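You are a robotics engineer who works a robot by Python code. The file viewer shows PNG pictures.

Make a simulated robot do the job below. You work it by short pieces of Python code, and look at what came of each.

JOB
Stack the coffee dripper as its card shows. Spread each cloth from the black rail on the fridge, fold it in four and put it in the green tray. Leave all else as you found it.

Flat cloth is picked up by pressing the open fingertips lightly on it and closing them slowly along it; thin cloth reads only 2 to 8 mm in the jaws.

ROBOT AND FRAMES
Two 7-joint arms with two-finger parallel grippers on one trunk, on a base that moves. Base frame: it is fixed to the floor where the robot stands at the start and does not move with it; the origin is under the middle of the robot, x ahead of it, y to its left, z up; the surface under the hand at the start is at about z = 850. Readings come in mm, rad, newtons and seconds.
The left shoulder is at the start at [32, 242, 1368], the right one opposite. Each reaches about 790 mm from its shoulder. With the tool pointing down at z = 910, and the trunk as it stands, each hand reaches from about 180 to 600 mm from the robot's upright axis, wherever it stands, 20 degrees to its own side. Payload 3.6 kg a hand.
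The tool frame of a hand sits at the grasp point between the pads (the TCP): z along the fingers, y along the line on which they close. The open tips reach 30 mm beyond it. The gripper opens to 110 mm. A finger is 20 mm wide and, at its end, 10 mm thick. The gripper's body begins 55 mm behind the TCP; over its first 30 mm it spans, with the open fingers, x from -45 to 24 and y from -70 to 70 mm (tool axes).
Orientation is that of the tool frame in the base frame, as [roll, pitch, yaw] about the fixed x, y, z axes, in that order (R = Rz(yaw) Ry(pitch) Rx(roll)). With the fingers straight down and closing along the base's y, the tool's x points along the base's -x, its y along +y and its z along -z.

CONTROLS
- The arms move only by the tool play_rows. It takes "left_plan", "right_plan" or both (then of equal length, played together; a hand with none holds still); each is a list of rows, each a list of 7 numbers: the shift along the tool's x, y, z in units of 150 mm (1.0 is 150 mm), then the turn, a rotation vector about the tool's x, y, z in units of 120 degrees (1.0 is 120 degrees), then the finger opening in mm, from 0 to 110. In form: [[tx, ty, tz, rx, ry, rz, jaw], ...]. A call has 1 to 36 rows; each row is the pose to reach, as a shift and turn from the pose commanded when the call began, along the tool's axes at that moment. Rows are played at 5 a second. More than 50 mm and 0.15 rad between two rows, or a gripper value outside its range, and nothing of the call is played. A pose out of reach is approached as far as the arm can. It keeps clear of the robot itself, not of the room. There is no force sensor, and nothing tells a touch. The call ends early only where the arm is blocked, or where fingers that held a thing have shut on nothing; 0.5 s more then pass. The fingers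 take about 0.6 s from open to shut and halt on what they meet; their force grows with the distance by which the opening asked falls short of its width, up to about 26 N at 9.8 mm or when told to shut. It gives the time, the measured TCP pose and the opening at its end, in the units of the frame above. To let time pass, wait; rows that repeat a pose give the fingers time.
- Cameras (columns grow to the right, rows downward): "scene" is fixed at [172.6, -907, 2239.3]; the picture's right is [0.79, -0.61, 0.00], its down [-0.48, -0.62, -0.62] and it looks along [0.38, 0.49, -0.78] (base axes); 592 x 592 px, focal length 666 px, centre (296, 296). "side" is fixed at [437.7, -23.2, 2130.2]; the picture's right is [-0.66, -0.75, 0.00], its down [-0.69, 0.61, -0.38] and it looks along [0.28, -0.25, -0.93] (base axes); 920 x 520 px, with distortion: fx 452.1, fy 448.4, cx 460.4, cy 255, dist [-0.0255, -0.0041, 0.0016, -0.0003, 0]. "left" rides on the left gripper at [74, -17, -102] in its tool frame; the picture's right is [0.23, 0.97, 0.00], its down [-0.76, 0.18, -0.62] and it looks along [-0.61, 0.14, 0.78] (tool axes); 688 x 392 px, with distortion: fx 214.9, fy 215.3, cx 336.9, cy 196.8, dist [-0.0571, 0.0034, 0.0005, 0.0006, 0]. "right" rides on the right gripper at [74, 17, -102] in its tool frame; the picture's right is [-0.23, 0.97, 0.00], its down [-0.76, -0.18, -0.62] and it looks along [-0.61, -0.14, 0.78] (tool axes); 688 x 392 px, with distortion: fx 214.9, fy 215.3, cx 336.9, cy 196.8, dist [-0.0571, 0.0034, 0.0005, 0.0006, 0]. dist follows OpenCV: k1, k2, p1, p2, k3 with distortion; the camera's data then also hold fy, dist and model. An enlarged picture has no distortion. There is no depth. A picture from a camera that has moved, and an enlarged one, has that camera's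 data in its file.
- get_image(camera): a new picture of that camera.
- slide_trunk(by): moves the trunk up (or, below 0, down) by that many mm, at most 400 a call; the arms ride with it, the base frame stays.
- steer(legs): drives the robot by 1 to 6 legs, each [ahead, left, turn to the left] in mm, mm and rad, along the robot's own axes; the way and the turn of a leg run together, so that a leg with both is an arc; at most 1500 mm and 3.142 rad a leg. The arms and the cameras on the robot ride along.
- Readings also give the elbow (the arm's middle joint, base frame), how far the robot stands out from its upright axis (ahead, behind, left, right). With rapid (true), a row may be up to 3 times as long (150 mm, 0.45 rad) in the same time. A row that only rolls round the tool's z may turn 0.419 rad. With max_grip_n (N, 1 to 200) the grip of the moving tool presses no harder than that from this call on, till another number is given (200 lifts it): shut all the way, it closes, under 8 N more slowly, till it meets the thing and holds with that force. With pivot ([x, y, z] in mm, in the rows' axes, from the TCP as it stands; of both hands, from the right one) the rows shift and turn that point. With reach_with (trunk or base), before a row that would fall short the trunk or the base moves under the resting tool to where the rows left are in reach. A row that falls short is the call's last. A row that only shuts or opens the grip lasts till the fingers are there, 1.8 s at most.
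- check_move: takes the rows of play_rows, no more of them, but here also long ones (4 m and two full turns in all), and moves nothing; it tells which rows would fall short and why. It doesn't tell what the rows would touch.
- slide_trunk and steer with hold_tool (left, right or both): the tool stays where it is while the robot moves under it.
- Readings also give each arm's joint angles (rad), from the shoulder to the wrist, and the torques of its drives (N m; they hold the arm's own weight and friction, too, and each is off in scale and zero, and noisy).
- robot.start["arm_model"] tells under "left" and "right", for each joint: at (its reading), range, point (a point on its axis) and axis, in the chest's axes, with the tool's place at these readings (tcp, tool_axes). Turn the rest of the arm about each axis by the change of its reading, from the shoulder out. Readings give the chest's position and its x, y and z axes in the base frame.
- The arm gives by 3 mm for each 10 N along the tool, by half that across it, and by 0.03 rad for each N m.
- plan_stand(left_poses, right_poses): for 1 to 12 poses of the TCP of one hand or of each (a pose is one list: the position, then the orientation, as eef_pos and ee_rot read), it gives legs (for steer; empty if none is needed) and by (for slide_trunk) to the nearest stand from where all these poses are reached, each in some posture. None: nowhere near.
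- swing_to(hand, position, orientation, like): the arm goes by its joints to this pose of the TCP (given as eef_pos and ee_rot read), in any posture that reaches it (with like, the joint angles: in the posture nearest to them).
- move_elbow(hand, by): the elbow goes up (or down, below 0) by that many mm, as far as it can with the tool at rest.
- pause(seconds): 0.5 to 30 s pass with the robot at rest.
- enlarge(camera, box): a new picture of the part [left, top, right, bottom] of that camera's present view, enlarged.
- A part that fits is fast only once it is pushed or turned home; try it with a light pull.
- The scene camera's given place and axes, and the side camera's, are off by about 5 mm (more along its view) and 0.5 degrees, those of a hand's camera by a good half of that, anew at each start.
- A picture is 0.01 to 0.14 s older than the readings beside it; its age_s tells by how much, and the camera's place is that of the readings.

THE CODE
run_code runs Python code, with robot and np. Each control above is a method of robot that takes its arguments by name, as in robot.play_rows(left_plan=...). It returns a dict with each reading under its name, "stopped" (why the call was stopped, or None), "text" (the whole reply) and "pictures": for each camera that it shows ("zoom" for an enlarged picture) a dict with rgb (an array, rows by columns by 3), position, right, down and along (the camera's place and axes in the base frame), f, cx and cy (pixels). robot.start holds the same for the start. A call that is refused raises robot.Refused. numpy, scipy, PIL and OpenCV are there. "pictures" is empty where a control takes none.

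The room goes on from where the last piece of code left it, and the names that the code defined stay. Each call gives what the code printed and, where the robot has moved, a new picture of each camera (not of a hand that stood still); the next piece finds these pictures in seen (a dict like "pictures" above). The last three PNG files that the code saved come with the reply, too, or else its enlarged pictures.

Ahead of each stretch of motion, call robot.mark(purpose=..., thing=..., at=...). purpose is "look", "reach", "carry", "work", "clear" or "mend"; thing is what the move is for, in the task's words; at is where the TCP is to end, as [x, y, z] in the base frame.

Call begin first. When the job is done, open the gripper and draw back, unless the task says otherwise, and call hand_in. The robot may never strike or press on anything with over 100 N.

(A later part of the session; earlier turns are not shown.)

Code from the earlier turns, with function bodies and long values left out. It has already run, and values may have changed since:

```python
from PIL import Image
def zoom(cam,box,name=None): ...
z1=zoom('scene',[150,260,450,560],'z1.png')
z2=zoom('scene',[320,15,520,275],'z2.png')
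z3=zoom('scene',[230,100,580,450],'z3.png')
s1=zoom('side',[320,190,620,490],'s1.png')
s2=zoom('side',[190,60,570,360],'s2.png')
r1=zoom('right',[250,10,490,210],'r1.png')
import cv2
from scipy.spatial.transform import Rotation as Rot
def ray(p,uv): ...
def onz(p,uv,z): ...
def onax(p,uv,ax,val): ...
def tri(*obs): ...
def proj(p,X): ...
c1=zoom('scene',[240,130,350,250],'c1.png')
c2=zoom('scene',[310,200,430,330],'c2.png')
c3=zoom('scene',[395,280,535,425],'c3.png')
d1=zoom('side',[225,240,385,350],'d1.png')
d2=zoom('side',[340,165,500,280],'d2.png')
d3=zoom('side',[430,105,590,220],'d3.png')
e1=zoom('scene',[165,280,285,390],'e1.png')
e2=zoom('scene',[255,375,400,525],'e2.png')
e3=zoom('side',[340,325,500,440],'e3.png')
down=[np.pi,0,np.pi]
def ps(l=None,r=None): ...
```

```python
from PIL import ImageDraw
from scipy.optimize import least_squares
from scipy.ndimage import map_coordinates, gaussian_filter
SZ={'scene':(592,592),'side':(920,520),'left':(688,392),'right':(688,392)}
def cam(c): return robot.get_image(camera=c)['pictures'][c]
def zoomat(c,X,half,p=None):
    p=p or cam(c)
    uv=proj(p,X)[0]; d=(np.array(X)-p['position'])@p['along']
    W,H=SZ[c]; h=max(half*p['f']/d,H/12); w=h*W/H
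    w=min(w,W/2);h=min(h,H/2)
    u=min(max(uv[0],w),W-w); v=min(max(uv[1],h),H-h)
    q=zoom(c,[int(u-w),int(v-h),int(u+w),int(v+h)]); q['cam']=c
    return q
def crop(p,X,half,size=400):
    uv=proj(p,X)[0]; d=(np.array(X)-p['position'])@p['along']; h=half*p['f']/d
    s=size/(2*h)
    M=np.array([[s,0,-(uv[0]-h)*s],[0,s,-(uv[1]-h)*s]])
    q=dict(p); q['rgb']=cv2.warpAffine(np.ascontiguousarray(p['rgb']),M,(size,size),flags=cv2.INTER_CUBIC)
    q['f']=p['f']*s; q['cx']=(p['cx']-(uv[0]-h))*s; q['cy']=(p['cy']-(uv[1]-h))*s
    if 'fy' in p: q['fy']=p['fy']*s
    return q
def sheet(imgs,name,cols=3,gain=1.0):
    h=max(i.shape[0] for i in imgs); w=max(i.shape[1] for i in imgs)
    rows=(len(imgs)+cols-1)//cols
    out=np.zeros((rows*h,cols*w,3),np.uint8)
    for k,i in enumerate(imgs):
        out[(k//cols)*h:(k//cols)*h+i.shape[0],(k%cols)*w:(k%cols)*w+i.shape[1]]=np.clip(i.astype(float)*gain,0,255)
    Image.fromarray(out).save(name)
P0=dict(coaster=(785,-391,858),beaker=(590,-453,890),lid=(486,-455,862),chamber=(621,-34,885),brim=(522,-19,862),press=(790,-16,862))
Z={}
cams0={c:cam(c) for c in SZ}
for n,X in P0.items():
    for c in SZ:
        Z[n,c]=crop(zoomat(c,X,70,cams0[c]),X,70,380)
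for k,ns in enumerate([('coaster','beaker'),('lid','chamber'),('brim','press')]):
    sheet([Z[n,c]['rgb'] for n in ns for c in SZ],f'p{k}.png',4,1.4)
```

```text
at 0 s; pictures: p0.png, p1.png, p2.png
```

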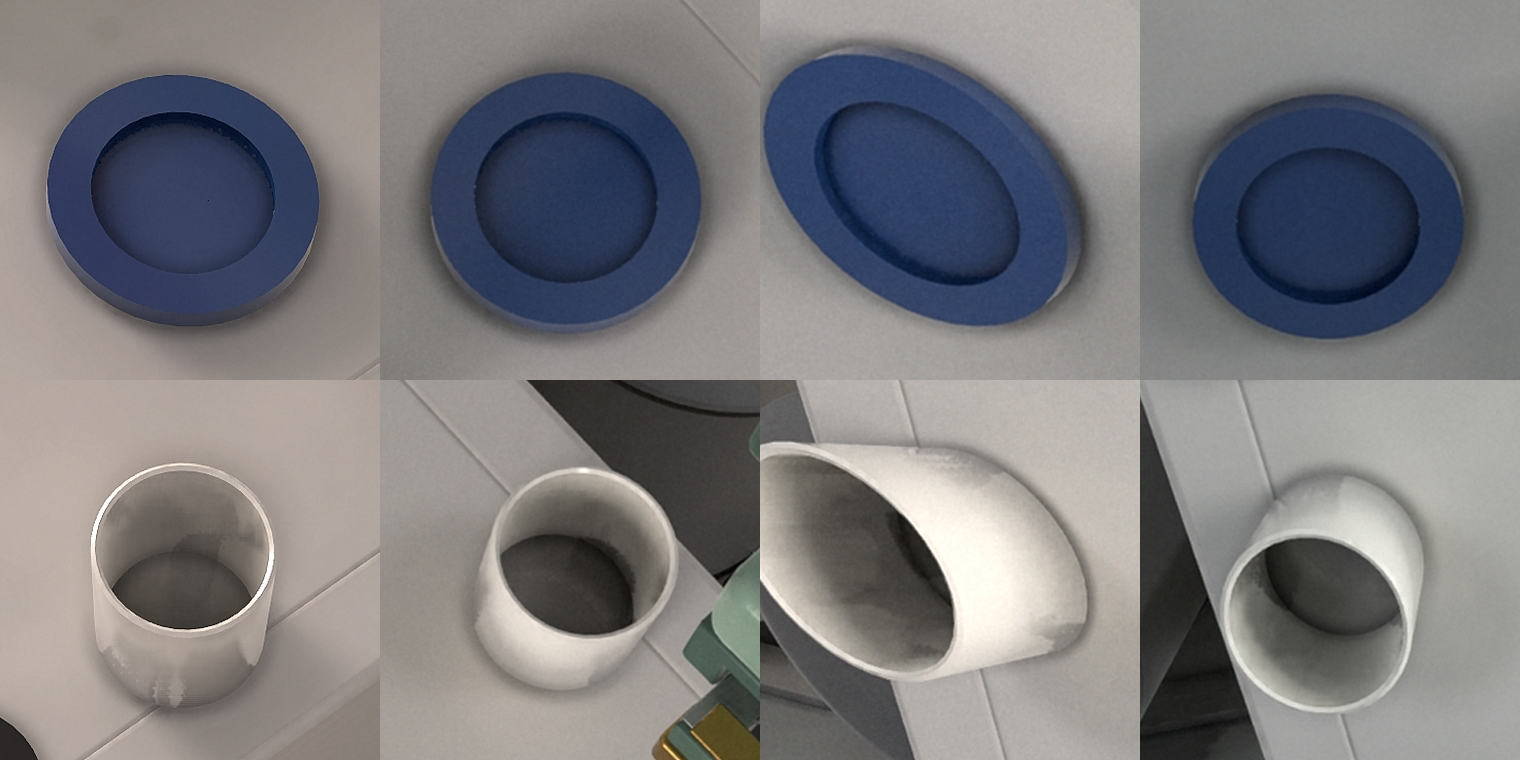

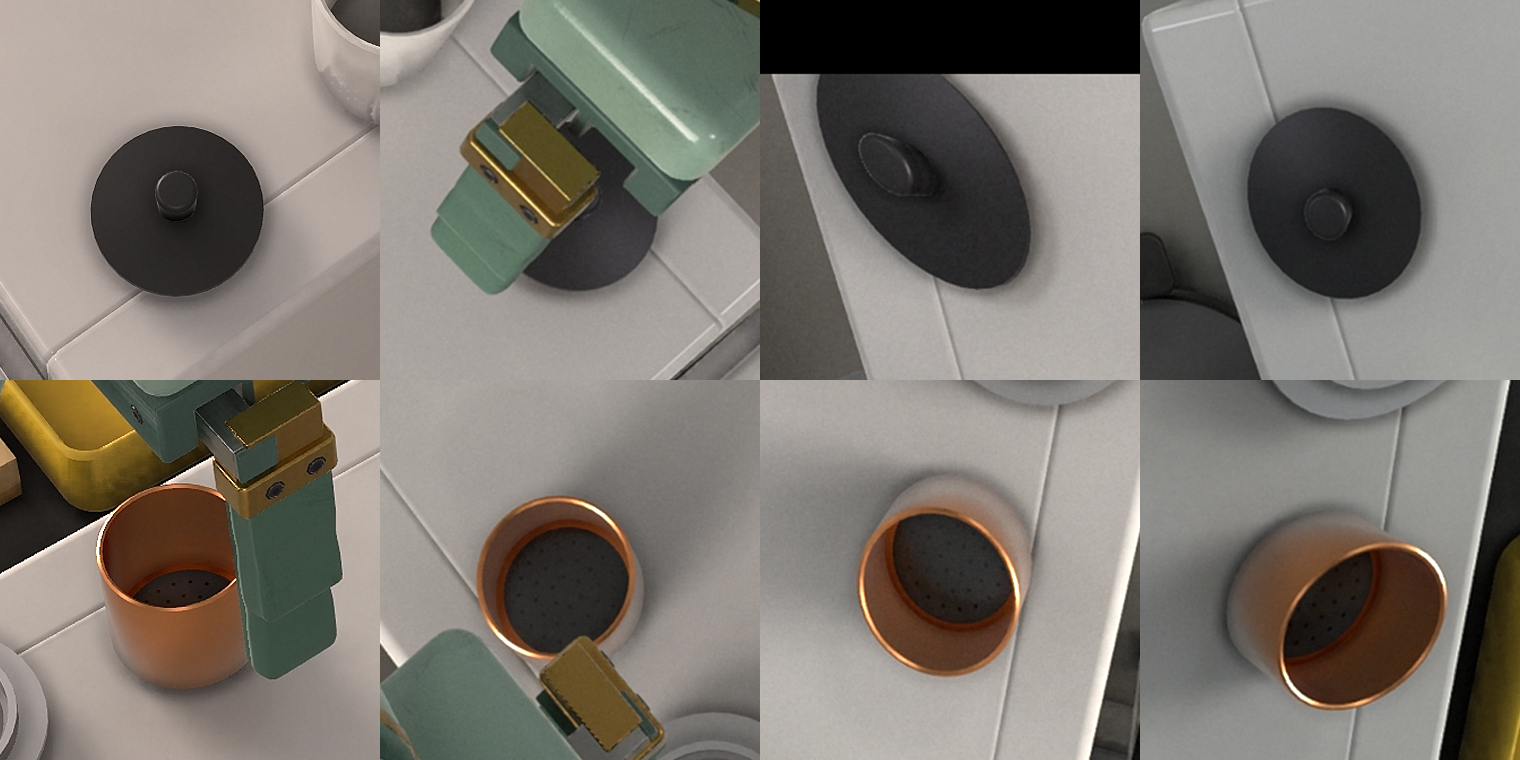

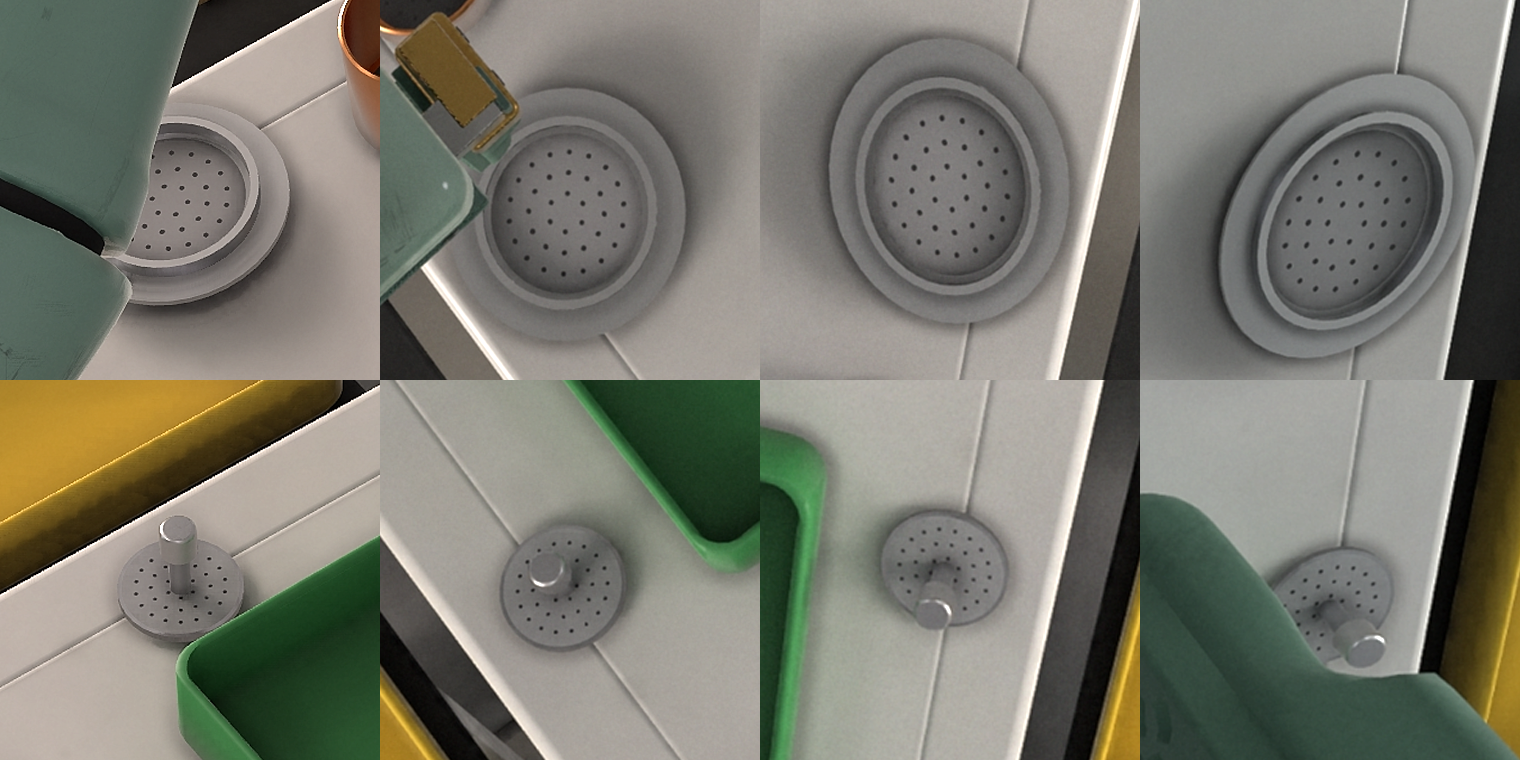

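```python
for q,c in ((z1,'scene'),(z2,'scene'),(z3,'scene'),(c1,'scene'),(c2,'scene'),(c3,'scene'),(e1,'scene'),(e2,'scene'),(s1,'side'),(s2,'side'),(d1,'side'),(d2,'side'),(d3,'side'),(e3,'side'),(r1,'right')): q['cam']=c
def ob(n,**kw): return [(Z[n,c],uv) for c,uv in kw.items()]
OBS={
 'coaster':ob('coaster',scene=(183,193),side=(186,197),left=(157,193.5),right=(188,226)),
 'beaker':ob('beaker',scene=(182.5,169.5),side=(207,173.5),right=(176.5,241.5)),
 'liddisc':ob('lid',scene=(177,211),right=(194,202.5)),
 'lidknob':ob('lid',scene=(176,189),left=(124,162),right=(188,217)),
 'chamber':ob('chamber',side=(177,198),left=(180,211.5),right=(223,245.5)),
 'brim':ob('brim',side=(186.5,212.5),left=(188.5,186),right=(214.5,220.5)),
 'pressknob':ob('press',scene=(178,149),side=(167,190),left=(173,233),right=(226,270)),
 'pressdisc':ob('press',scene=(181,208),side=(183,206),left=(184,190)),
 'blackR':[(c1,(349,560)),(d1,(728,216))],
 'redL':[(c2,(79,244)),(d2,(269,470))],
 'greyR':[(c3,(358,556)),(d3,(548,260))],
 'card1':[(z2,(112,23)),(s2,(218,147))],
 'card2':[(z2,(408,577)),(s2,(596,120))],
}
def corr(p,v):
    # v: shift (cam axes, mm) and rotation (cam axes, rad)
    A=np.stack([p['right'],p['down'],p['along']],1)
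    U,_,Vt=np.linalg.svd(A);A=U@Vt
    B=A@Rot.from_rotvec(v[3:]).as_matrix()
    q=dict(p);q['position']=np.array(p['position'])+A@v[:3];q['right'],q['down'],q['along']=B[:,0],B[:,1],B[:,2]
    return q
CN=['scene','side','left','right']
SIG={'scene':[3,3,6,.005,.005,.005],'side':[3,3,6,.005,.005,.005],'left':[3,3,3,.004,.004,.004],'right':[3,3,3,.004,.004,.004]}
names=list(OBS)
def res(x):
    r=[]
    cv={c:x[6*i:6*i+6]*SIG[c] for i,c in enumerate(CN)}
    r+=list(x[:24])
    for k,n in enumerate(names):
        X=x[24+3*k:27+3*k]
        for p,uv in OBS[n]:
            q=corr(p,cv[p['cam']]); d=(X-q['position'])@q['along']
            r+=list((proj(q,X)[0]-uv)*d/q['f']/(0.5 if k<8 else 1.2))
    return np.array(r)
x0=np.concatenate([np.zeros(24)]+[tri(*OBS[n])[0] for n in names])
sol=least_squares(res,x0)
CV={c:sol.x[6*i:6*i+6]*SIG[c] for i,c in enumerate(CN)}
print(sol.x[:24].reshape(4,6)); print('rms',np.sqrt(np.mean(sol.fun[24:]**2)))
PT={n:sol.x[24+3*k:27+3*k] for k,n in enumerate(names)}
for n in names: print(n,PT[n])
def C(p): return corr(p,CV[p['cam']])
def dia(n,c,u0,u1,v,z): 
    q=C(Z[n,c]); return np.linalg.norm(onz(q,(u0,v),z)-onz(q,(u1,v),z))
print('coaster in/out',dia('coaster','scene',91,275,193,PT['coaster'][2]),dia('coaster','scene',47,320,193,PT['coaster'][2]))
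print('beaker',dia('beaker','scene',90,275,169.5,PT['beaker'][2]),dia('beaker','scene',97,268,169.5,PT['beaker'][2]))
print('lid',dia('lid','scene',91,263,211,PT['liddisc'][2]),'knob',dia('lid','scene',155,198,189,PT['lidknob'][2]))
print('chamber',dia('chamber','side',97,257,198,PT['chamber'][2]))
print('brim ring',dia('brim','left',96,281,186,PT['brim'][2]),dia('brim','left',107,271,186,PT['brim'][2]),'outer',dia('brim','left',69,310,181,PT['brim'][2]-6))
print('press',dia('press','scene',118,244,208,PT['pressdisc'][2]),dia('press','scene',159,197,149,PT['pressknob'][2]))
```

```text
[[ 0.2 -0.2  0.6  0.8  0.7  0.9]
 [-0.3 -0.3 -0.5  1.1  0.5  1.4]
 [-0.4  0.2  0.3 -0.9  0.7  0.3]
 [-0.2 -1.  -0.6  0.9  0.3 -2.3]]
rms 0.35160700840623943
coaster [ 785.5 -392.3  870.4]
beaker [ 589.  -454.7  928.2]
liddisc [ 484.3 -455.5  866. ]
lidknob [ 485.3 -454.9  884.6]
chamber [625.1 -32.7 909.8]
brim [522.4 -17.  874.9]
pressknob [794.3 -15.9 895. ]
pressdisc [794.6 -16.3 861. ]
blackR [ 855.9  -76.5 1095.4]
redL [ 863.1 -129.  1101.2]
greyR [ 838.3 -636.  1090. ]
card1 [ 953.   -46.  1592.6]
card2 [ 935.1 -461.9 1297. ]
coaster in/out 67.1897754898113 99.68917513158469
beaker 66.46794059575691 61.43793428034587
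lid 62.96021894869019 knob 15.584291625720185
chamber 57.92495447953191
brim ring 66.67765090905735 59.10883909197541 outer 87.52164192983022
press 46.38878272706117 13.77982997035619
at 0 s; pictures: none, as the robot has not moved
```

```python
b1=zoom('scene',[0,330,262,592]); b1['cam']='scene'
b2=zoom('side',[420,400,640,520]); b2['cam']='side'
def draw(p,polys,name=None,col=(255,0,0),gain=1.0):
    im=np.ascontiguousarray(np.clip(p['rgb']*gain,0,255).astype(np.uint8))
    for k,P in enumerate(polys):
        uv=proj(p,P)
        if len(uv)==1: cv2.drawMarker(im,tuple(int(round(a)) for a in uv[0]),col,cv2.MARKER_CROSS,10,1)
        else: cv2.polylines(im,[np.round(uv*16).astype(np.int32)],False,col,1,cv2.LINE_AA,4)
    if name: Image.fromarray(im).save(name)
    return im
def circ(c,r,n=72):
    a=np.linspace(0,2*np.pi,n+1); return np.stack([c[0]+r*np.cos(a),c[1]+r*np.sin(a),np.full(n+1,c[2])],1)
draw(C(b1),[circ((0,0,100),270),circ((0,0,200),270)],'b1.png',gain=1.6)
draw(C(b2),[circ((0,0,100),270),circ((0,0,200),270)],'b2.png',gain=1.6)
```

```text
at 0 s; pictures: b1.png, b2.png
```

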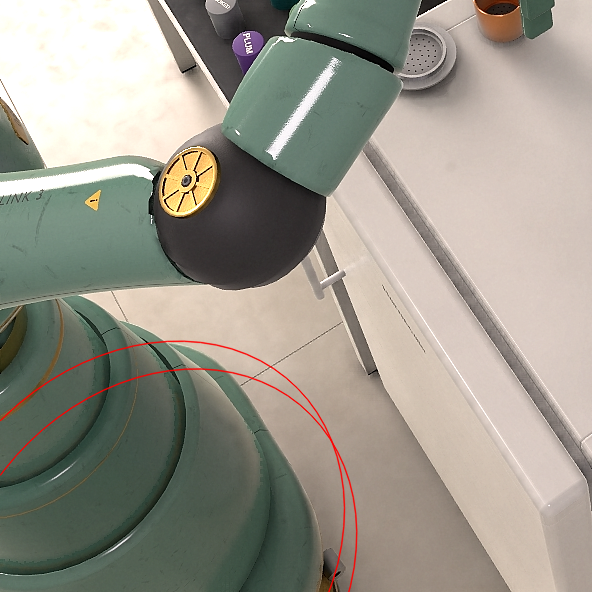

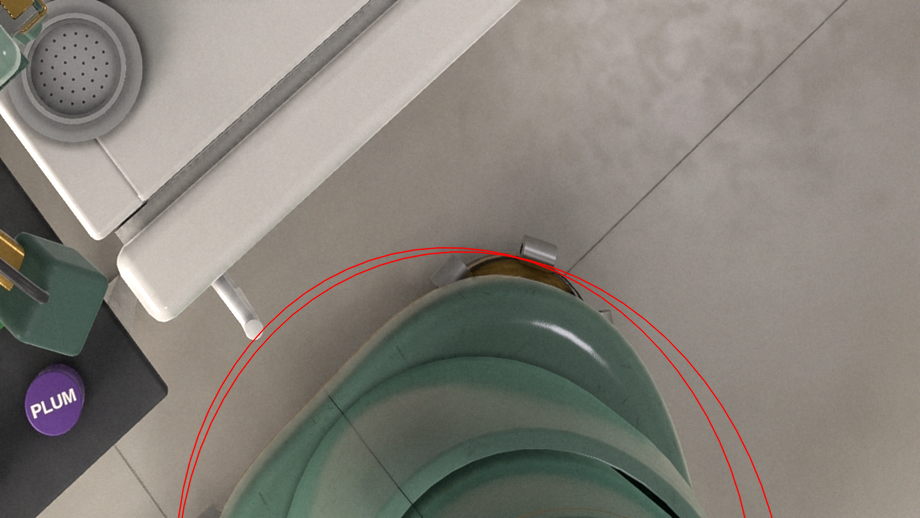

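```python
print('table leg',onz(C(b1),(372,372),0),'table corner',onz(C(b2),(167,392),750),'door bottom',onax(C(b1),(385,392),0,372))
print('handle',tri((C(b1),(323,296)),(C(b2),(255,335))),tri((C(b1),(343,273)),(C(b2),(220,280))))
print('wheel',onz(C(b2),(440,285),60),onz(C(b2),(540,240),60),onz(C(b2),(330,396),150))
robot.mark(purpose='reach',thing='beaker',at=[589,-455,905])
st=robot.slide_trunk(by=-230)
print(st['text'])
```

```text
table leg [377.8  91.    0. ] table corner [338.5  69.  750. ] door bottom [372.   28.1  54.8]
handle (array([319.9,   1.9, 488.5]), array([17.8, 17.8])) (array([360.6,  -1.4, 510.2]), array([9.4, 9.4]))
wheel [ 176.9 -153.2   60. ] [ 138.5 -257.9   60. ] [190.4  -3.5 150. ]
time_s: 3.3
left_eef_pos: [515.6, 47.4, 1182.8]
left_ee_rot: [-3.14, 0.002, 3.14]
left_finger_gap: 109.9
left_joint angles: [2.281, 0.208, -1.585, 1.225, 2.861, -2.293, 1.908]
left_joint torques: [15.08, 1.16, 3.74, -1.57, -0.29, -0.01, -0.21]
left_elbow: [359.9, 278.2, 1289.0]
right_eef_pos: [475.8, -321.0, 1167.5]
right_ee_rot: [3.14, -0.004, 3.138]
right_finger_gap: 109.9
right_joint angles: [2.674, 0.888, -2.128, 1.637, 2.864, -2.152, 1.386]
right_joint torques: [11.4, -5.65, 6.27, -2.54, 0.04, 0.07, 0.01]
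right_elbow: [234.0, -468.0, 1297.1]
trunk travel left (down, up): [-252.0, 511.0]
robot x, y, heading: [0.1, -1.0, -0.003]
stands out: [570.0, 270.0, 340.0, 540.0]
chest position: [69.9, -0.2, 1139.4]
chest axes: [[0.9811, 0.0, -0.1936], [0.0001, 1.0, 0.0002], [0.1936, -0.0002, 0.9811]]
at 3 s; pictures: scene, right, left, side
```

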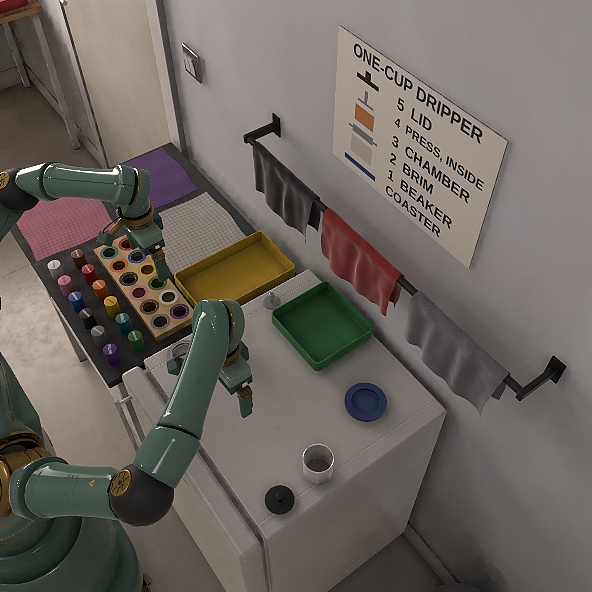

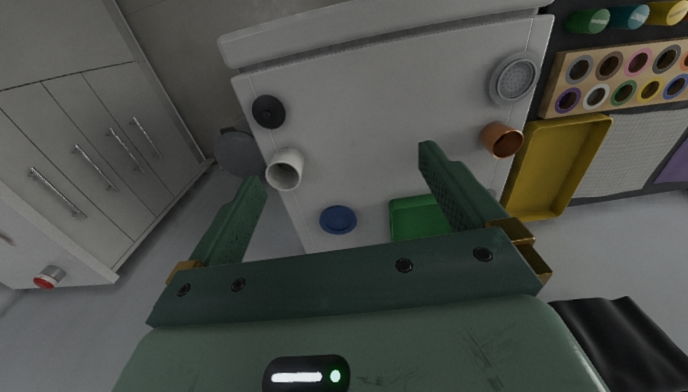

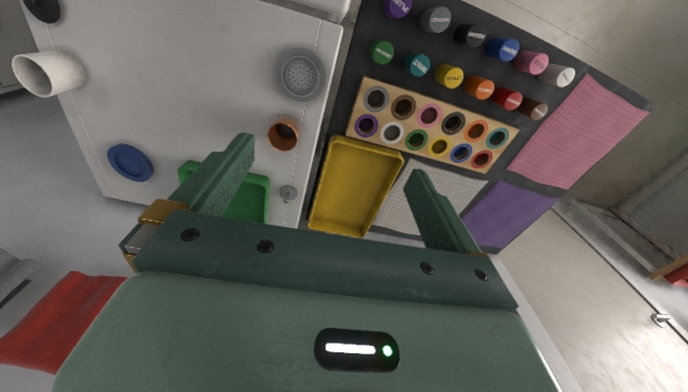

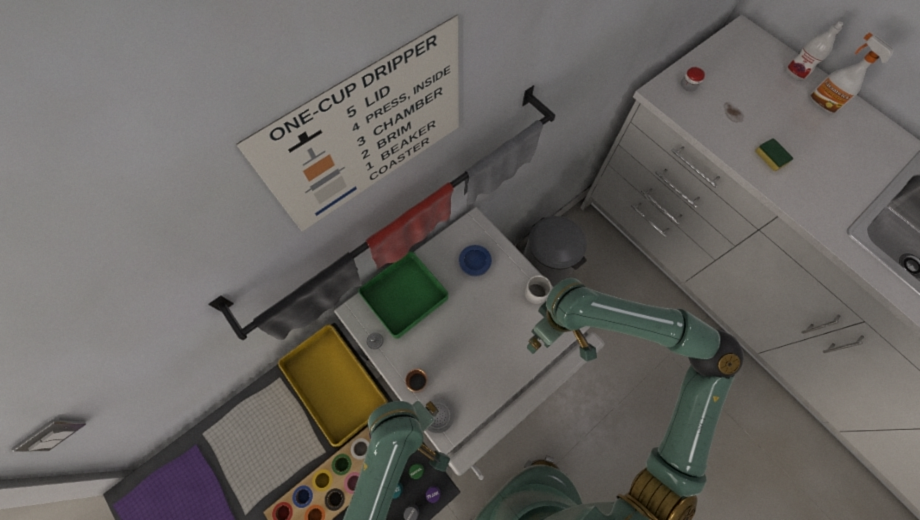

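```python
Z2={}
cams1={c:cam(c) for c in SZ}
for n,X in P0.items():
    for c in SZ:
        if (n,c) in [('coaster','right'),('beaker','right'),('lid','right'),('lid','side'),('brim','right'),('chamber','right'),('brim','left'),('chamber','left'),('press','left'),('coaster','left'),('chamber','side'),('press','scene')]:
            Z2[n,c]=crop(zoomat(c,X,80,cams1[c]),np.array(X)+[0,0,10],70,380)
ks=list(Z2);print(ks)
sheet([Z2[k]['rgb'] for k in ks[:8]],'p0.png',4,1.4)
sheet([Z2[k]['rgb'] for k in ks[8:]],'p1.png',4,1.4)
```

```text
[('coaster', 'left'), ('coaster', 'right'), ('beaker', 'right'), ('lid', 'side'), ('lid', 'right'), ('chamber', 'side'), ('chamber', 'left'), ('chamber', 'right'), ('brim', 'left'), ('brim', 'right'), ('press', 'scene'), ('press', 'left')]
at 3 s; pictures: p0.png, p1.png
```

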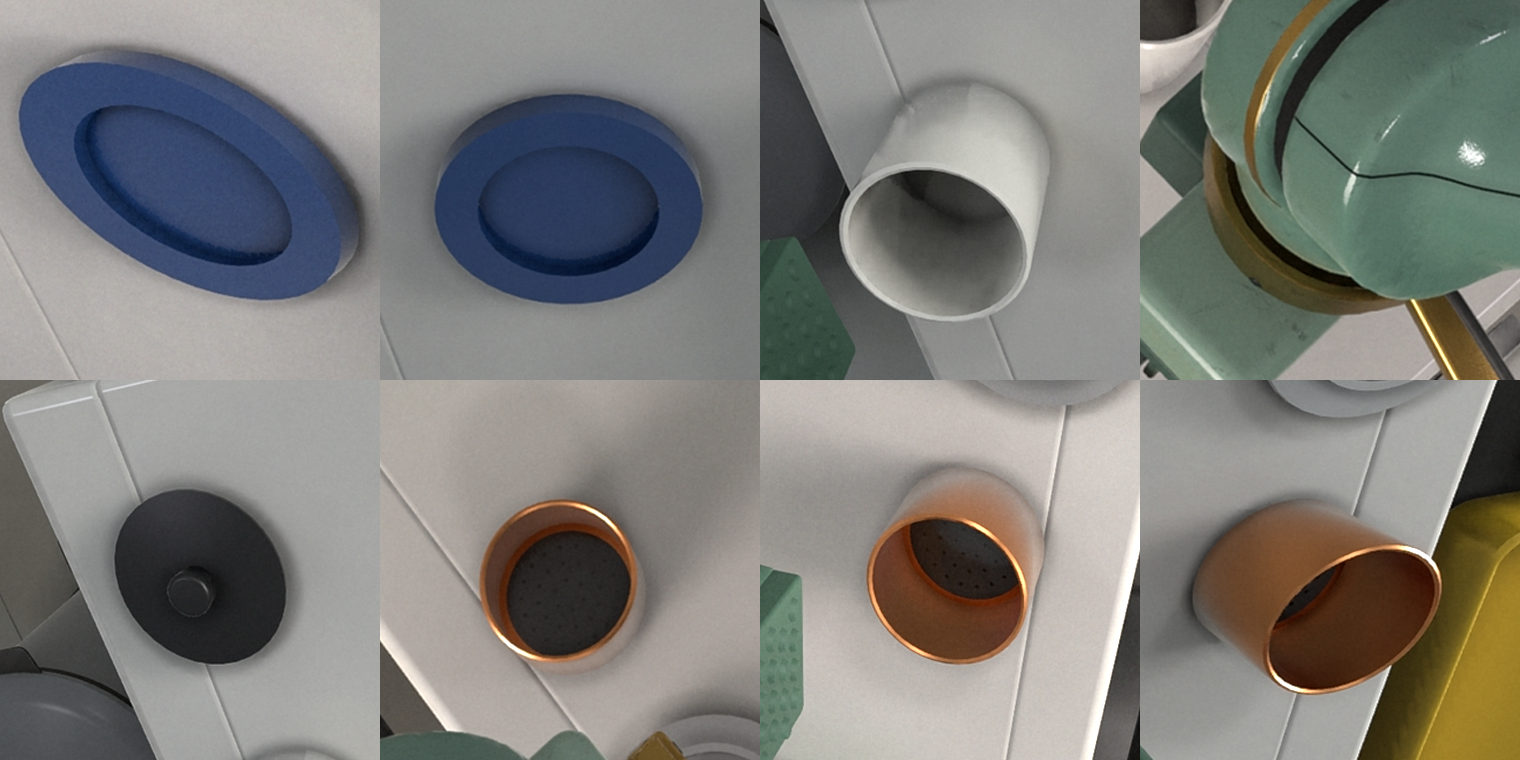

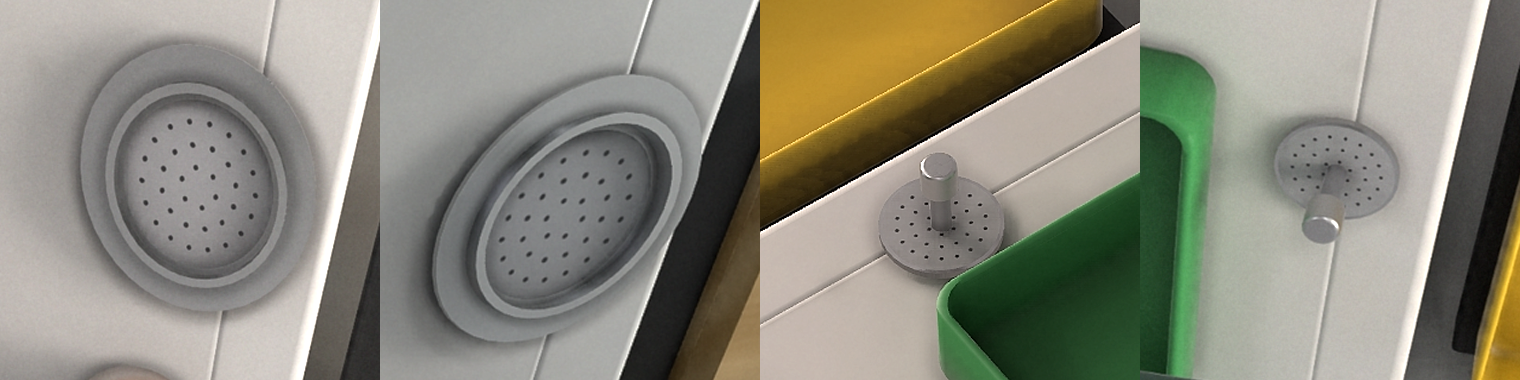

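```python
N=None
def bb(D,n,**kw): return [(D[n,c],b) for c,b in kw.items()]
CIRC={
 'coaster_in':('coaster',33.5,bb(Z,'coaster',scene=(91,275,112,274),side=(94,278,112,282),left=(54,260,101,286),right=(96,280,148,304))+bb(Z2,'coaster',left=(73,292,105,267),right=(98,279,146,276))),
 'beaker':('beaker',33,bb(Z,'beaker',scene=(90,275,82,257),side=(115,299,87,260),right=(83,270,149,334))+bb(Z2,'beaker',right=(79,273,162,321))),
 'liddisc':('liddisc',31,bb(Z,'lid',scene=(91,263,126,296),right=(107,281,107,298))+bb(Z2,'lid',right=(114,286,109,284))),
 'chamber':('chamber',29,bb(Z,'chamber',scene=(96,N,104,231),side=(97,257,116,280),left=(99,261,126,297),right=(139,307,161,330))+bb(Z2,'chamber',left=(107,269,135,284),right=(123,302,164,315))),
 'brim':('brim',33,bb(Z,'brim',side=(96,277,116,309),left=(96,281,77,295),right=(117,312,111,330))+bb(Z2,'brim',left=(105,287,82,288),right=(88,303,112,319))),
 'flange':('brim',44,bb(Z,'brim',side=(N,305,87,N),left=(69,310,38,323),right=(79,N,73,358),scene=(N,290,103,N))+bb(Z2,'brim',left=(80,317,43,312),right=(53,N,74,342))),
}
PO={k:list(OBS[k]) for k in ['lidknob','pressknob','pressdisc','blackR','redL','greyR','card1','card2']}
PO['lidknob'].append((Z2['lid','right'],(189,213)));PO['pressknob'].append((Z2['press','left'],(182,229)))
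PO['pressdisc'].append((Z2['press','left'],(196.5,170)))
def bbox(q,c,r):
    uv=proj(q,circ(c,r,180)); return np.array([uv[:,0].min(),uv[:,0].max(),uv[:,1].min(),uv[:,1].max()])
def bundle():
    cn=list(CIRC);pn=list(PO)
    def res(x):
        r=list(x[:24]); cv={c:x[6*i:6*i+6]*SIG[c] for i,c in enumerate(CN)}; k=24
        for n in cn:
            X=x[k:k+3];rad=x[k+3];k+=4
            for p,b in CIRC[n][2]:
                q=corr(p,cv[p['cam']]); d=(X-q['position'])@q['along']; m=bbox(q,X,rad)
                r+=[(m[i]-b[i])*d/q['f']/0.6 for i in range(4) if b[i] is not None]
        for j,n in enumerate(pn):
            X=x[k:k+3];k+=3
            for p,uv in PO[n]:
                q=corr(p,cv[p['cam']]); d=(X-q['position'])@q['along']
                r+=list((proj(q,X)[0]-uv)*d/q['f']/(0.5 if j<3 else 1.2))
        return np.array(r)
    x0=np.concatenate([np.concatenate([CV[c]/SIG[c] for c in CN])]+[list(PT[CIRC[n][0]])+[CIRC[n][1]] for n in cn]+[tri(*[(C(p),u) for p,u in PO[n]])[0] for n in pn])
    s=least_squares(res,x0); k=24; out={}
    for n in cn: out[n]=s.x[k:k+4];k+=4
    for n in pn: out[n]=s.x[k:k+3];k+=3
    print(s.x[:24].reshape(4,6),'rms',np.sqrt(np.mean(s.fun[24:]**2)))
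    return {c:s.x[6*i:6*i+6]*SIG[c] for i,c in enumerate(CN)},out
CV,G=bundle()
for n in G: print(n,G[n])
def at(c,z): return np.array([c[0],c[1],z])
for zt in (855,):
    ims=[draw(C(Z2['coaster','left']),[circ(at(G['coaster_in'],zt),50),circ(G['coaster_in'],50),circ(G['coaster_in'][:3]-[0,0,8],33.5)],gain=1.4),
     draw(C(Z2['coaster','right']),[circ(at(G['coaster_in'],zt),50),circ(G['coaster_in'],50),circ(G['coaster_in'][:3]-[0,0,8],33.5)],gain=1.4),
     draw(C(Z2['beaker','right']),[circ(at(G['beaker'],zt),32),circ(G['beaker'],G['beaker'][3])],gain=1.4),
     draw(C(Z['beaker','scene']),[circ(at(G['beaker'],zt),32),circ(G['beaker'],G['beaker'][3])],gain=1.4),
     draw(C(Z2['chamber','right']),[circ(at(G['chamber'],zt),28),circ(G['chamber'],G['chamber'][3])],gain=1.4),
     draw(C(Z2['chamber','left']),[circ(at(G['chamber'],zt),28),circ(G['chamber'],G['chamber'][3])],gain=1.4),
     draw(C(Z['chamber','scene']),[circ(at(G['chamber'],zt),28),circ(G['chamber'],G['chamber'][3])],gain=1.4),
     draw(C(Z2['brim','right']),[circ(G['flange'],G['flange'][3]),circ(G['brim'],G['brim'][3])],gain=1.4)]
    sheet(ims,'p0.png',4)
```

```text
[[ 0.2 -0.4  0.   0.9  1.1  0.8]
 [-0.5 -0.5 -0.9  1.3 -0.1  1.6]
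 [-0.5  0.7 -0.  -1.8  1.8  0.9]
 [-0.3 -2.   0.1 -0.4  1.  -1.8]] rms 0.6035223281762088
coaster_in [ 791.4 -391.3  865.9   33.8]
beaker [ 593.3 -454.   924.1   33.3]
liddisc [ 488.5 -454.8  861.8   31.8]
chamber [630.1 -30.  904.5  29. ]
brim [527.  -14.1 867.9  33.8]
flange [527.  -14.  861.4  44.4]
lidknob [ 488.2 -454.2  880.2]
pressknob [800.  -12.7 890.2]
pressdisc [800.6 -13.1 855.5]
blackR [ 861.3  -74.1 1092.6]
redL [ 868.5 -127.  1098.5]
greyR [ 843.5 -636.6 1086.7]
card1 [ 957.1  -44.3 1593.5]
card2 [ 940.1 -461.6 1295.8]
at 3 s; pictures: p0.png
```

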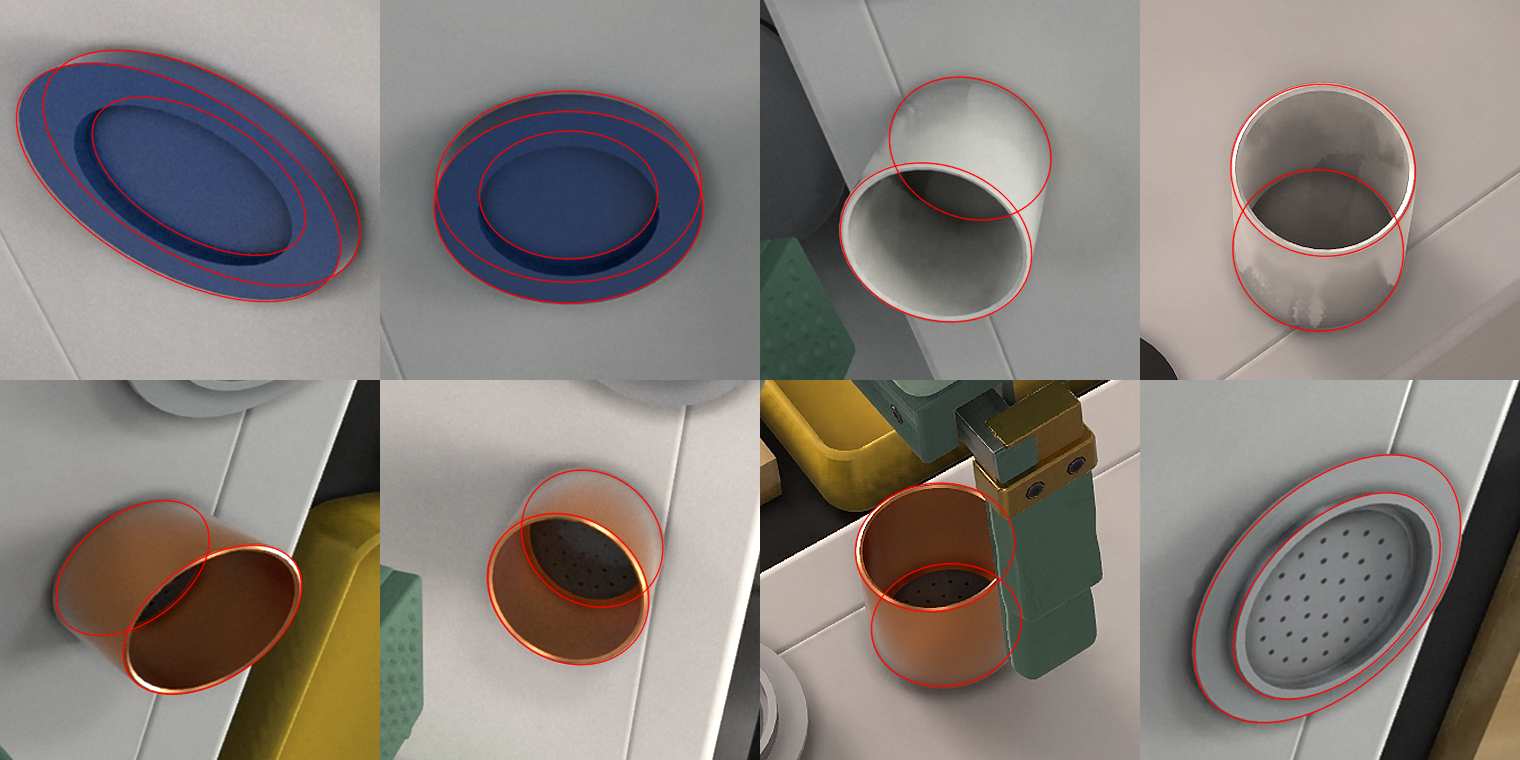

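```python
from scipy.spatial.transform import Slerp
def RE(e): return Rot.from_euler('xyz',e).as_matrix()
def Rz(a): return Rot.from_euler('z',a,degrees=True).as_matrix()
def Ry(a): return Rot.from_euler('y',a,degrees=True).as_matrix()
def Rx(a): return Rot.from_euler('x',a,degrees=True).as_matrix()
RD=np.diag([-1.,1,-1])
def tool(yaw=0,tilt=0,roll=0): return Rz(yaw)@Ry(-tilt)@RD@Rz(roll)
def pose(h,s=None):
    s=s or st; return np.array(s[h+'_eef_pos'],float),RE(s[h+'_ee_rot'])
JAW={'left':110.,'right':110.}
CMD={}
def ang(A,B): return np.linalg.norm(Rot.from_matrix(A.T@B).as_rotvec())
def W(p=None,R=None,jaw=None,v=200,t=0,w=0.6): return dict(p=p,R=R,jaw=jaw,v=v,t=t,w=w)
def traj(plans,smooth=0.4,base='meas'):
    hs=list(plans); n=len(plans[hs[0]])
    K={}
    for h in hs:
        p,R=pose(h) if (base=='meas' or h not in CMD) else CMD[h]
        k=[(p,R,JAW[h])]
        for w in plans[h]:
            k.append((k[-1][0] if w['p'] is None else np.array(w['p'],float)[:3],k[-1][1] if w['R'] is None else w['R'],k[-1][2] if w['jaw'] is None else w['jaw']))
        K[h]=k
    T=[0]
    for i in range(n):
        T.append(T[-1]+max(0.02,max(max(np.linalg.norm(K[h][i+1][0]-K[h][i][0])/plans[h][i]['v'],ang(K[h][i][1],K[h][i+1][1])/plans[h][i]['w'],plans[h][i]['t']) for h in hs)))
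    N_=max(1,int(np.ceil((T[-1]+smooth)/0.2-1e-6)))
    sc=(N_*0.2-smooth)/T[-1]; T=np.array(T)*sc
    out={}
    for h in hs:
        P=np.array([k[0] for k in K[h]]);J=np.array([k[2] for k in K[h]]);sl=Slerp(T,Rot.from_matrix([k[1] for k in K[h]]))
        o=[]
        for r in range(1,N_+1):
            ts=np.clip(np.linspace(r*0.2-smooth,r*0.2,15),0,T[-1])
            o.append((np.array([np.interp(ts,T,P[:,a]).mean() for a in range(3)]),sl(ts).mean().as_matrix(),float(np.interp(ts,T,J).mean())))
        out[h]=(K[h][0],o)
    return out
def rows_of(b,o):
    p0,R0=b[0],b[1]
    return [list(map(float,np.r_[R0.T@(p-p0)/150,Rot.from_matrix(R0.T@R).as_rotvec()/np.radians(120),np.clip(j,0,110)])) for p,R,j in o]
def brief(s,hs=('left','right')):
    for h in hs:
        print(h,np.array(s[h+'_eef_pos']),[round(a,3) for a in s[h+'_ee_rot']],'gap',s[h+'_finger_gap'],'elbow',np.array(s[h+'_elbow']),'q',s[h+'_joint angles'])
    print('t',s['time_s'],'stopped',s['stopped'],'base',s['robot x, y, heading'],'chest',s['chest position'])
def chk(left=None,right=None,smooth=0.4,base='meas'):
    pl={h:v for h,v in (('left',left),('right',right)) if v}
    tr=traj(pl,smooth,base); kw={h+'_plan':rows_of(*tr[h]) for h in tr}
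    n=len(next(iter(kw.values())))
    if n>36:
        idx=np.round(np.linspace(0,n-1,36)).astype(int); kw={k:[v[i] for i in idx] for k,v in kw.items()}
    r=robot.check_move(**kw); print(n,'rows:',r['text']); return r
def go(left=None,right=None,smooth=0.4,base='meas',quiet=False,**extra):
    global st
    pl={h:v for h,v in (('left',left),('right',right)) if v}
    tr=traj(pl,smooth,base); n=len(next(iter(tr.values()))[1]); b={h:tr[h][0] for h in tr}
    for i in range(0,n,36):
        st=robot.play_rows(**{h+'_plan':rows_of(b[h],tr[h][1][i:i+36]) for h in tr},**extra)
        for h in tr:
            b[h]=tr[h][1][i:i+36][-1]; CMD[h]=b[h][:2]; JAW[h]=b[h][2]
        if st['stopped']: print('STOPPED',st['text']); break
    if not quiet:
        brief(st,list(tr))
        for h in tr: print(' err',h,pose(h)[0]-CMD[h][0],round(np.degrees(ang(pose(h)[1],CMD[h][1])),2))
    return st
def leg_to(x,y,hd):
    x0,y0,h0=st['robot x, y, heading']; th=hd-h0
    d=Rz(-np.degrees(h0+th/2))@np.array([x-x0,y-y0,0]); s=np.sinc(th/2/np.pi)
    return [float(d[0]/s),float(d[1]/s),float(th)]
robot.mark(purpose='reach',thing='beaker',at=[593,-454,915])
st=robot.steer(legs=[leg_to(90,-40,0.262)])
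print(st['text'])
```

```text
time_s: 5.3
left_eef_pos: [577.2, 141.4, 1181.7]
left_ee_rot: [-3.14, 0.0, -2.88]
left_finger_gap: 109.9
left_joint angles: [2.281, 0.208, -1.585, 1.225, 2.861, -2.293, 1.906]
left_joint torques: [14.19, 1.27, 4.41, -1.49, -0.33, -0.04, -0.04]
left_elbow: [366.0, 323.0, 1288.9]
right_eef_pos: [634.3, -224.5, 1166.1]
right_ee_rot: [3.14, -0.002, -2.883]
right_finger_gap: 109.9
right_joint angles: [2.672, 0.89, -2.126, 1.639, 2.861, -2.15, 1.386]
right_joint torques: [11.67, -5.75, 6.1, -2.85, 0.08, 0.03, -0.02]
right_elbow: [439.0, -430.0, 1296.0]
trunk travel left (down, up): [-253.0, 511.0]
robot x, y, heading: [89.0, -37.3, 0.266]
stands out: [570.0, 330.0, 340.0, 540.0]
chest position: [158.9, -20.5, 1139.3]
chest axes: [[0.9473, 0.2549, -0.1941], [-0.2598, 0.9657, 0.0003], [0.1875, 0.0502, 0.981]]
at 5 s; pictures: scene, right, left, side
```

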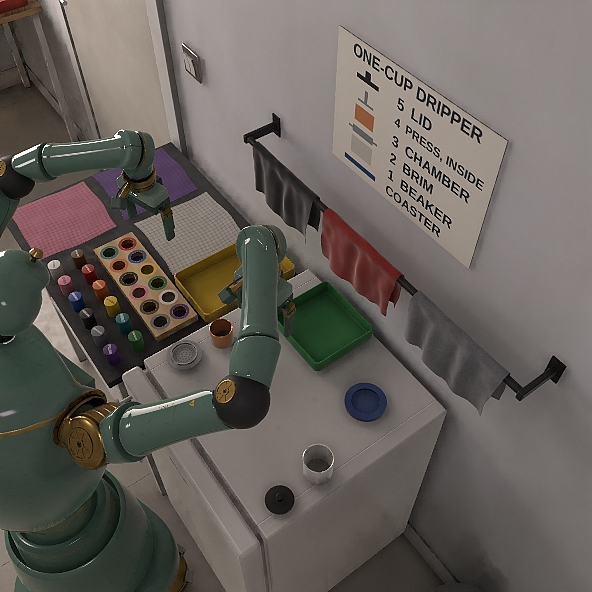

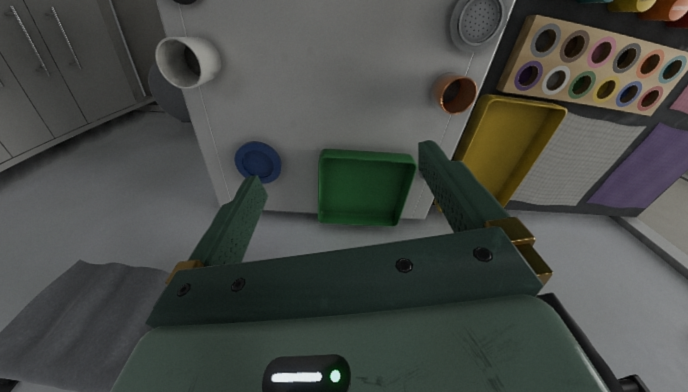

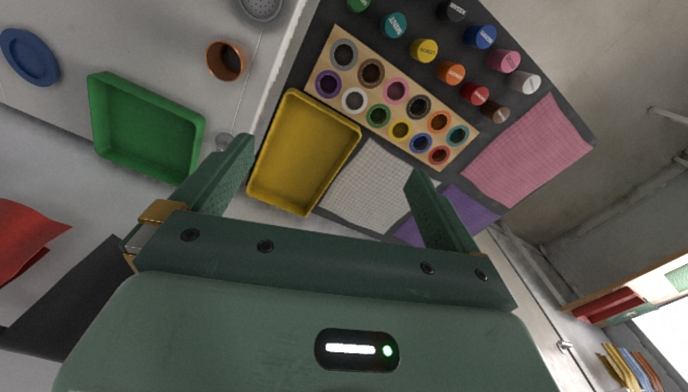

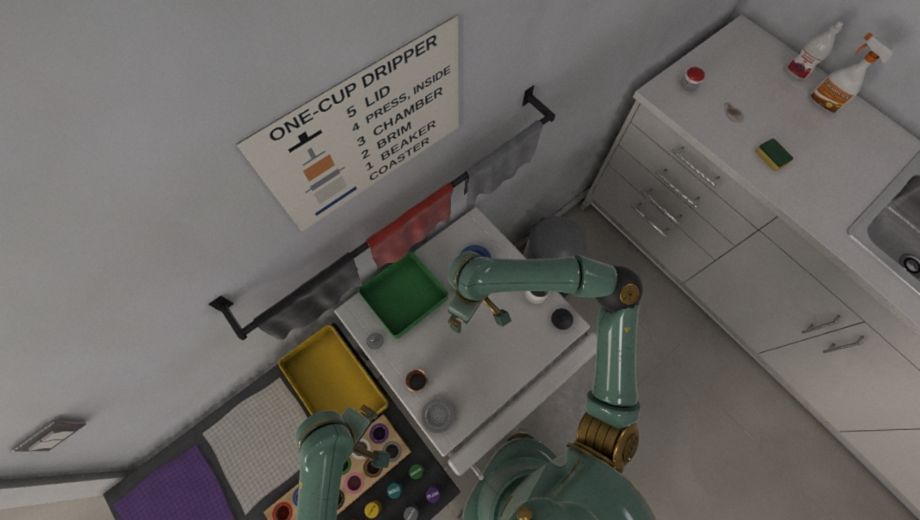

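```python
from scipy.optimize import minimize
def edge_score(p,g,c,r,sign=0,arc=None,n=90,dl=0.5,chan=None):
    a=np.radians(np.linspace(*(arc or (0,360)),n,endpoint=False))
    u=np.stack([np.cos(a),np.sin(a),0*a],1)
    P=np.array(c[:3])+r*u
    m=proj(p,P); t=proj(p,P+0.1*np.stack([-np.sin(a),np.cos(a),0*a],1))-m
    nr=np.stack([-t[:,1],t[:,0]],1); nr/=np.linalg.norm(nr,axis=1)[:,None]
    o=proj(p,P+0.1*u)-m; nr*=np.sign((nr*o).sum(1))[:,None]
    A=m+nr*1.2;B=m-nr*1.2
    d=np.stack([map_coordinates(g[...,k],[A[:,1],A[:,0]],order=1,mode='nearest')-map_coordinates(g[...,k],[B[:,1],B[:,0]],order=1,mode='nearest') for k in range(3)],1)
    s=np.linalg.norm(d,axis=1) if sign==0 else sign*d.sum(1)/1.7
    return np.mean(np.tanh(s/15))
def fit(ps,c0,model,free=(0,1),rng=6,step=1.0):
    # model: list of (dz, r, sign, arc)
    ps=ps if isinstance(ps,list) else [ps]
    gs=[gaussian_filter(p['rgb'].astype(float),(1.2,1.2,0)) for p in ps]
    c0=np.array(c0[:3],float);free=list(free)
    def f(v):
        c=c0.copy();c[free]+=v
        return -np.mean([edge_score(p,g,c+[0,0,m[0]],m[1],*m[2:]) for p,g in zip(ps,gs) for m in model])
    gr=np.arange(-rng,rng+.01,step);best=[]
    for a in gr:
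        for b in gr:
            v=np.zeros(len(free));v[:2]=a,b;best.append((f(v),tuple(v)))
    best.sort();rs=[]
    for _,v in best[:4]:
        v=np.array(v);r=minimize(f,v,method='Nelder-Mead',options=dict(initial_simplex=np.vstack([v,v+np.eye(len(v))*0.8]),xatol=0.03,fatol=1e-4));rs.append((r.fun,tuple(r.x)))
    rs.sort();c=c0.copy();c[free]+=rs[0][1]
    return c,round(-rs[0][0],2)
def shot(c,X,half=70,size=500):
    p=cam(c); q=zoomat(c,X,half*1.15,p); return C(crop(q,X,half,size))
def show(p,c,model,gain=1.3): return draw(p,[circ(np.array(c[:3])+[0,0,m[0]],m[1]) for m in model]+[[np.array(c[:3])]],gain=gain)
MOD=dict(coaster=[(0,33.8),(0,49.8)],beaker=[(0,33.3),(0,30.8)],chamber=[(0,29.0),(0,27.0)],brim=[(0,33.8),(0,29.9),(-6.5,44.4)],lid=[(0,31.8)])
ims=[]
for n,g in (('coaster','coaster_in'),('beaker','beaker'),('chamber','chamber'),('brim','brim')):
    p=shot('right',G[g][:3],65,380); c,s=fit(p,G[g],MOD[n]); print(n,c,c-G[g][:3],s); ims.append(show(p,c,MOD[n]))
sheet(ims,'p0.png',4)
RB=tool(-15,15); RC=tool(-10,15)
chk(right=[W([593,-454,1000],RB,90),W([593,-454,905]),W([593,-454,950]),W([791,-391,950],RC),W([791,-391,908]),W([770,-391,1040]),W([527,-14,950],tool(30,15)),W([527,-14,882]),W([800,-13,1000],tool(20,15)),W([800,-13,905]),W([700,-200,1060]),W([791,-391,1060],RC),W([488,-455,1000],tool(-25,10)),W([488,-455,895])])
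```

```text
coaster [ 791.1 -389.3  865.9] [-0.3  1.9  0. ] 0.75
beaker [ 594.8 -450.8  924.1] [1.6 3.2 0. ] 0.78
chamber [629.5 -29.7 904.5] [-0.6  0.3  0. ] 0.96
brim [526.4 -13.5 867.9] [-0.6  0.6  0. ] 0.85
68 rows: every row is in reach
at 5 s; pictures: scene, side, p0.png
```

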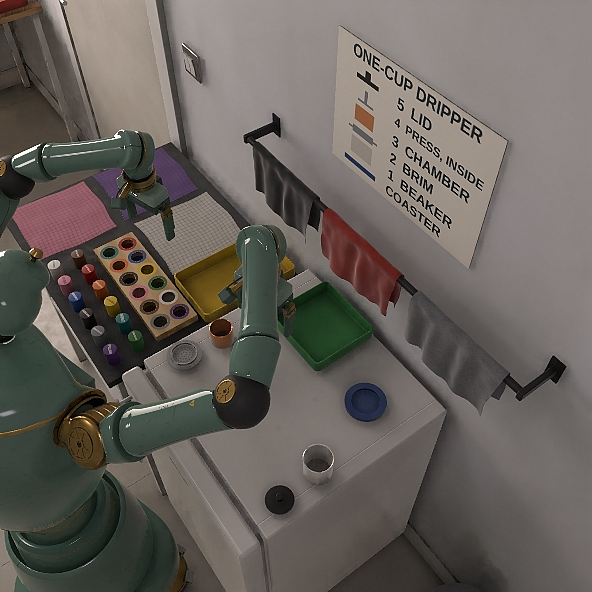

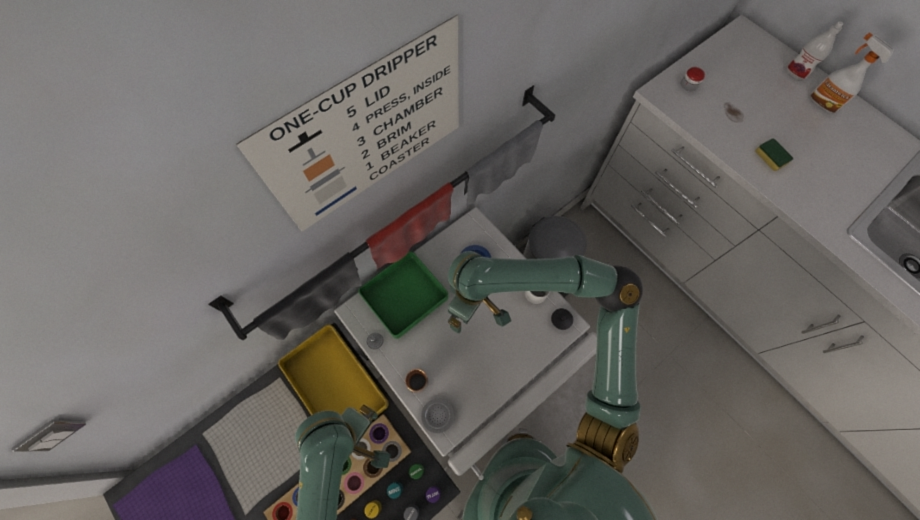

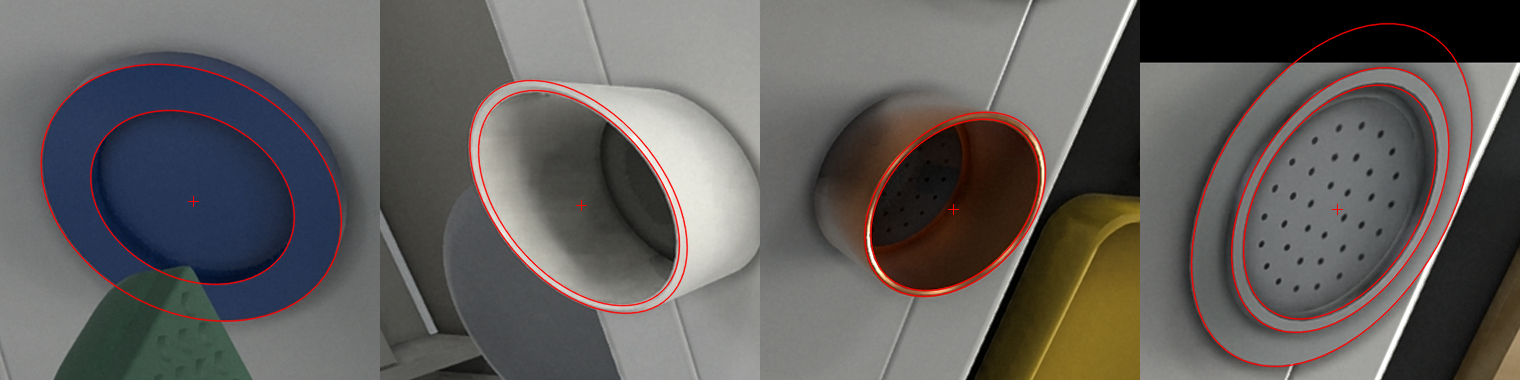

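```python
robot.mark(purpose='reach',thing='beaker',at=[594,-452,905])
go(right=[W([590,-440,1030],RB,92),W([588,-451,972],v=150)])
p=shot('right',G['beaker'][:3]-[0,0,20],70,600); c,s=fit(p,G['beaker'],MOD['beaker'],free=(0,1,2)); print(c,s)
Image.fromarray(show(p,c,MOD['beaker']+[(-69,32)])).save('p0.png')
```

```text
right [ 587.4 -451.4  972.5] [-3.142, 0.26, 2.878] gap 91.0 elbow [ 285. -554. 1080.] q [2.538, 1.855, -2.112, 2.077, 1.995, -2.042, 1.443]
t 8.3 stopped None base [88.8, -37.2, 0.264] chest [158.8, -20.4, 1138.4]
 err right [-0.6 -0.4  0.5] 0.14
[ 588.4 -458.6  921.4] 0.73
at 8 s; pictures: scene, right, side, p0.png
```

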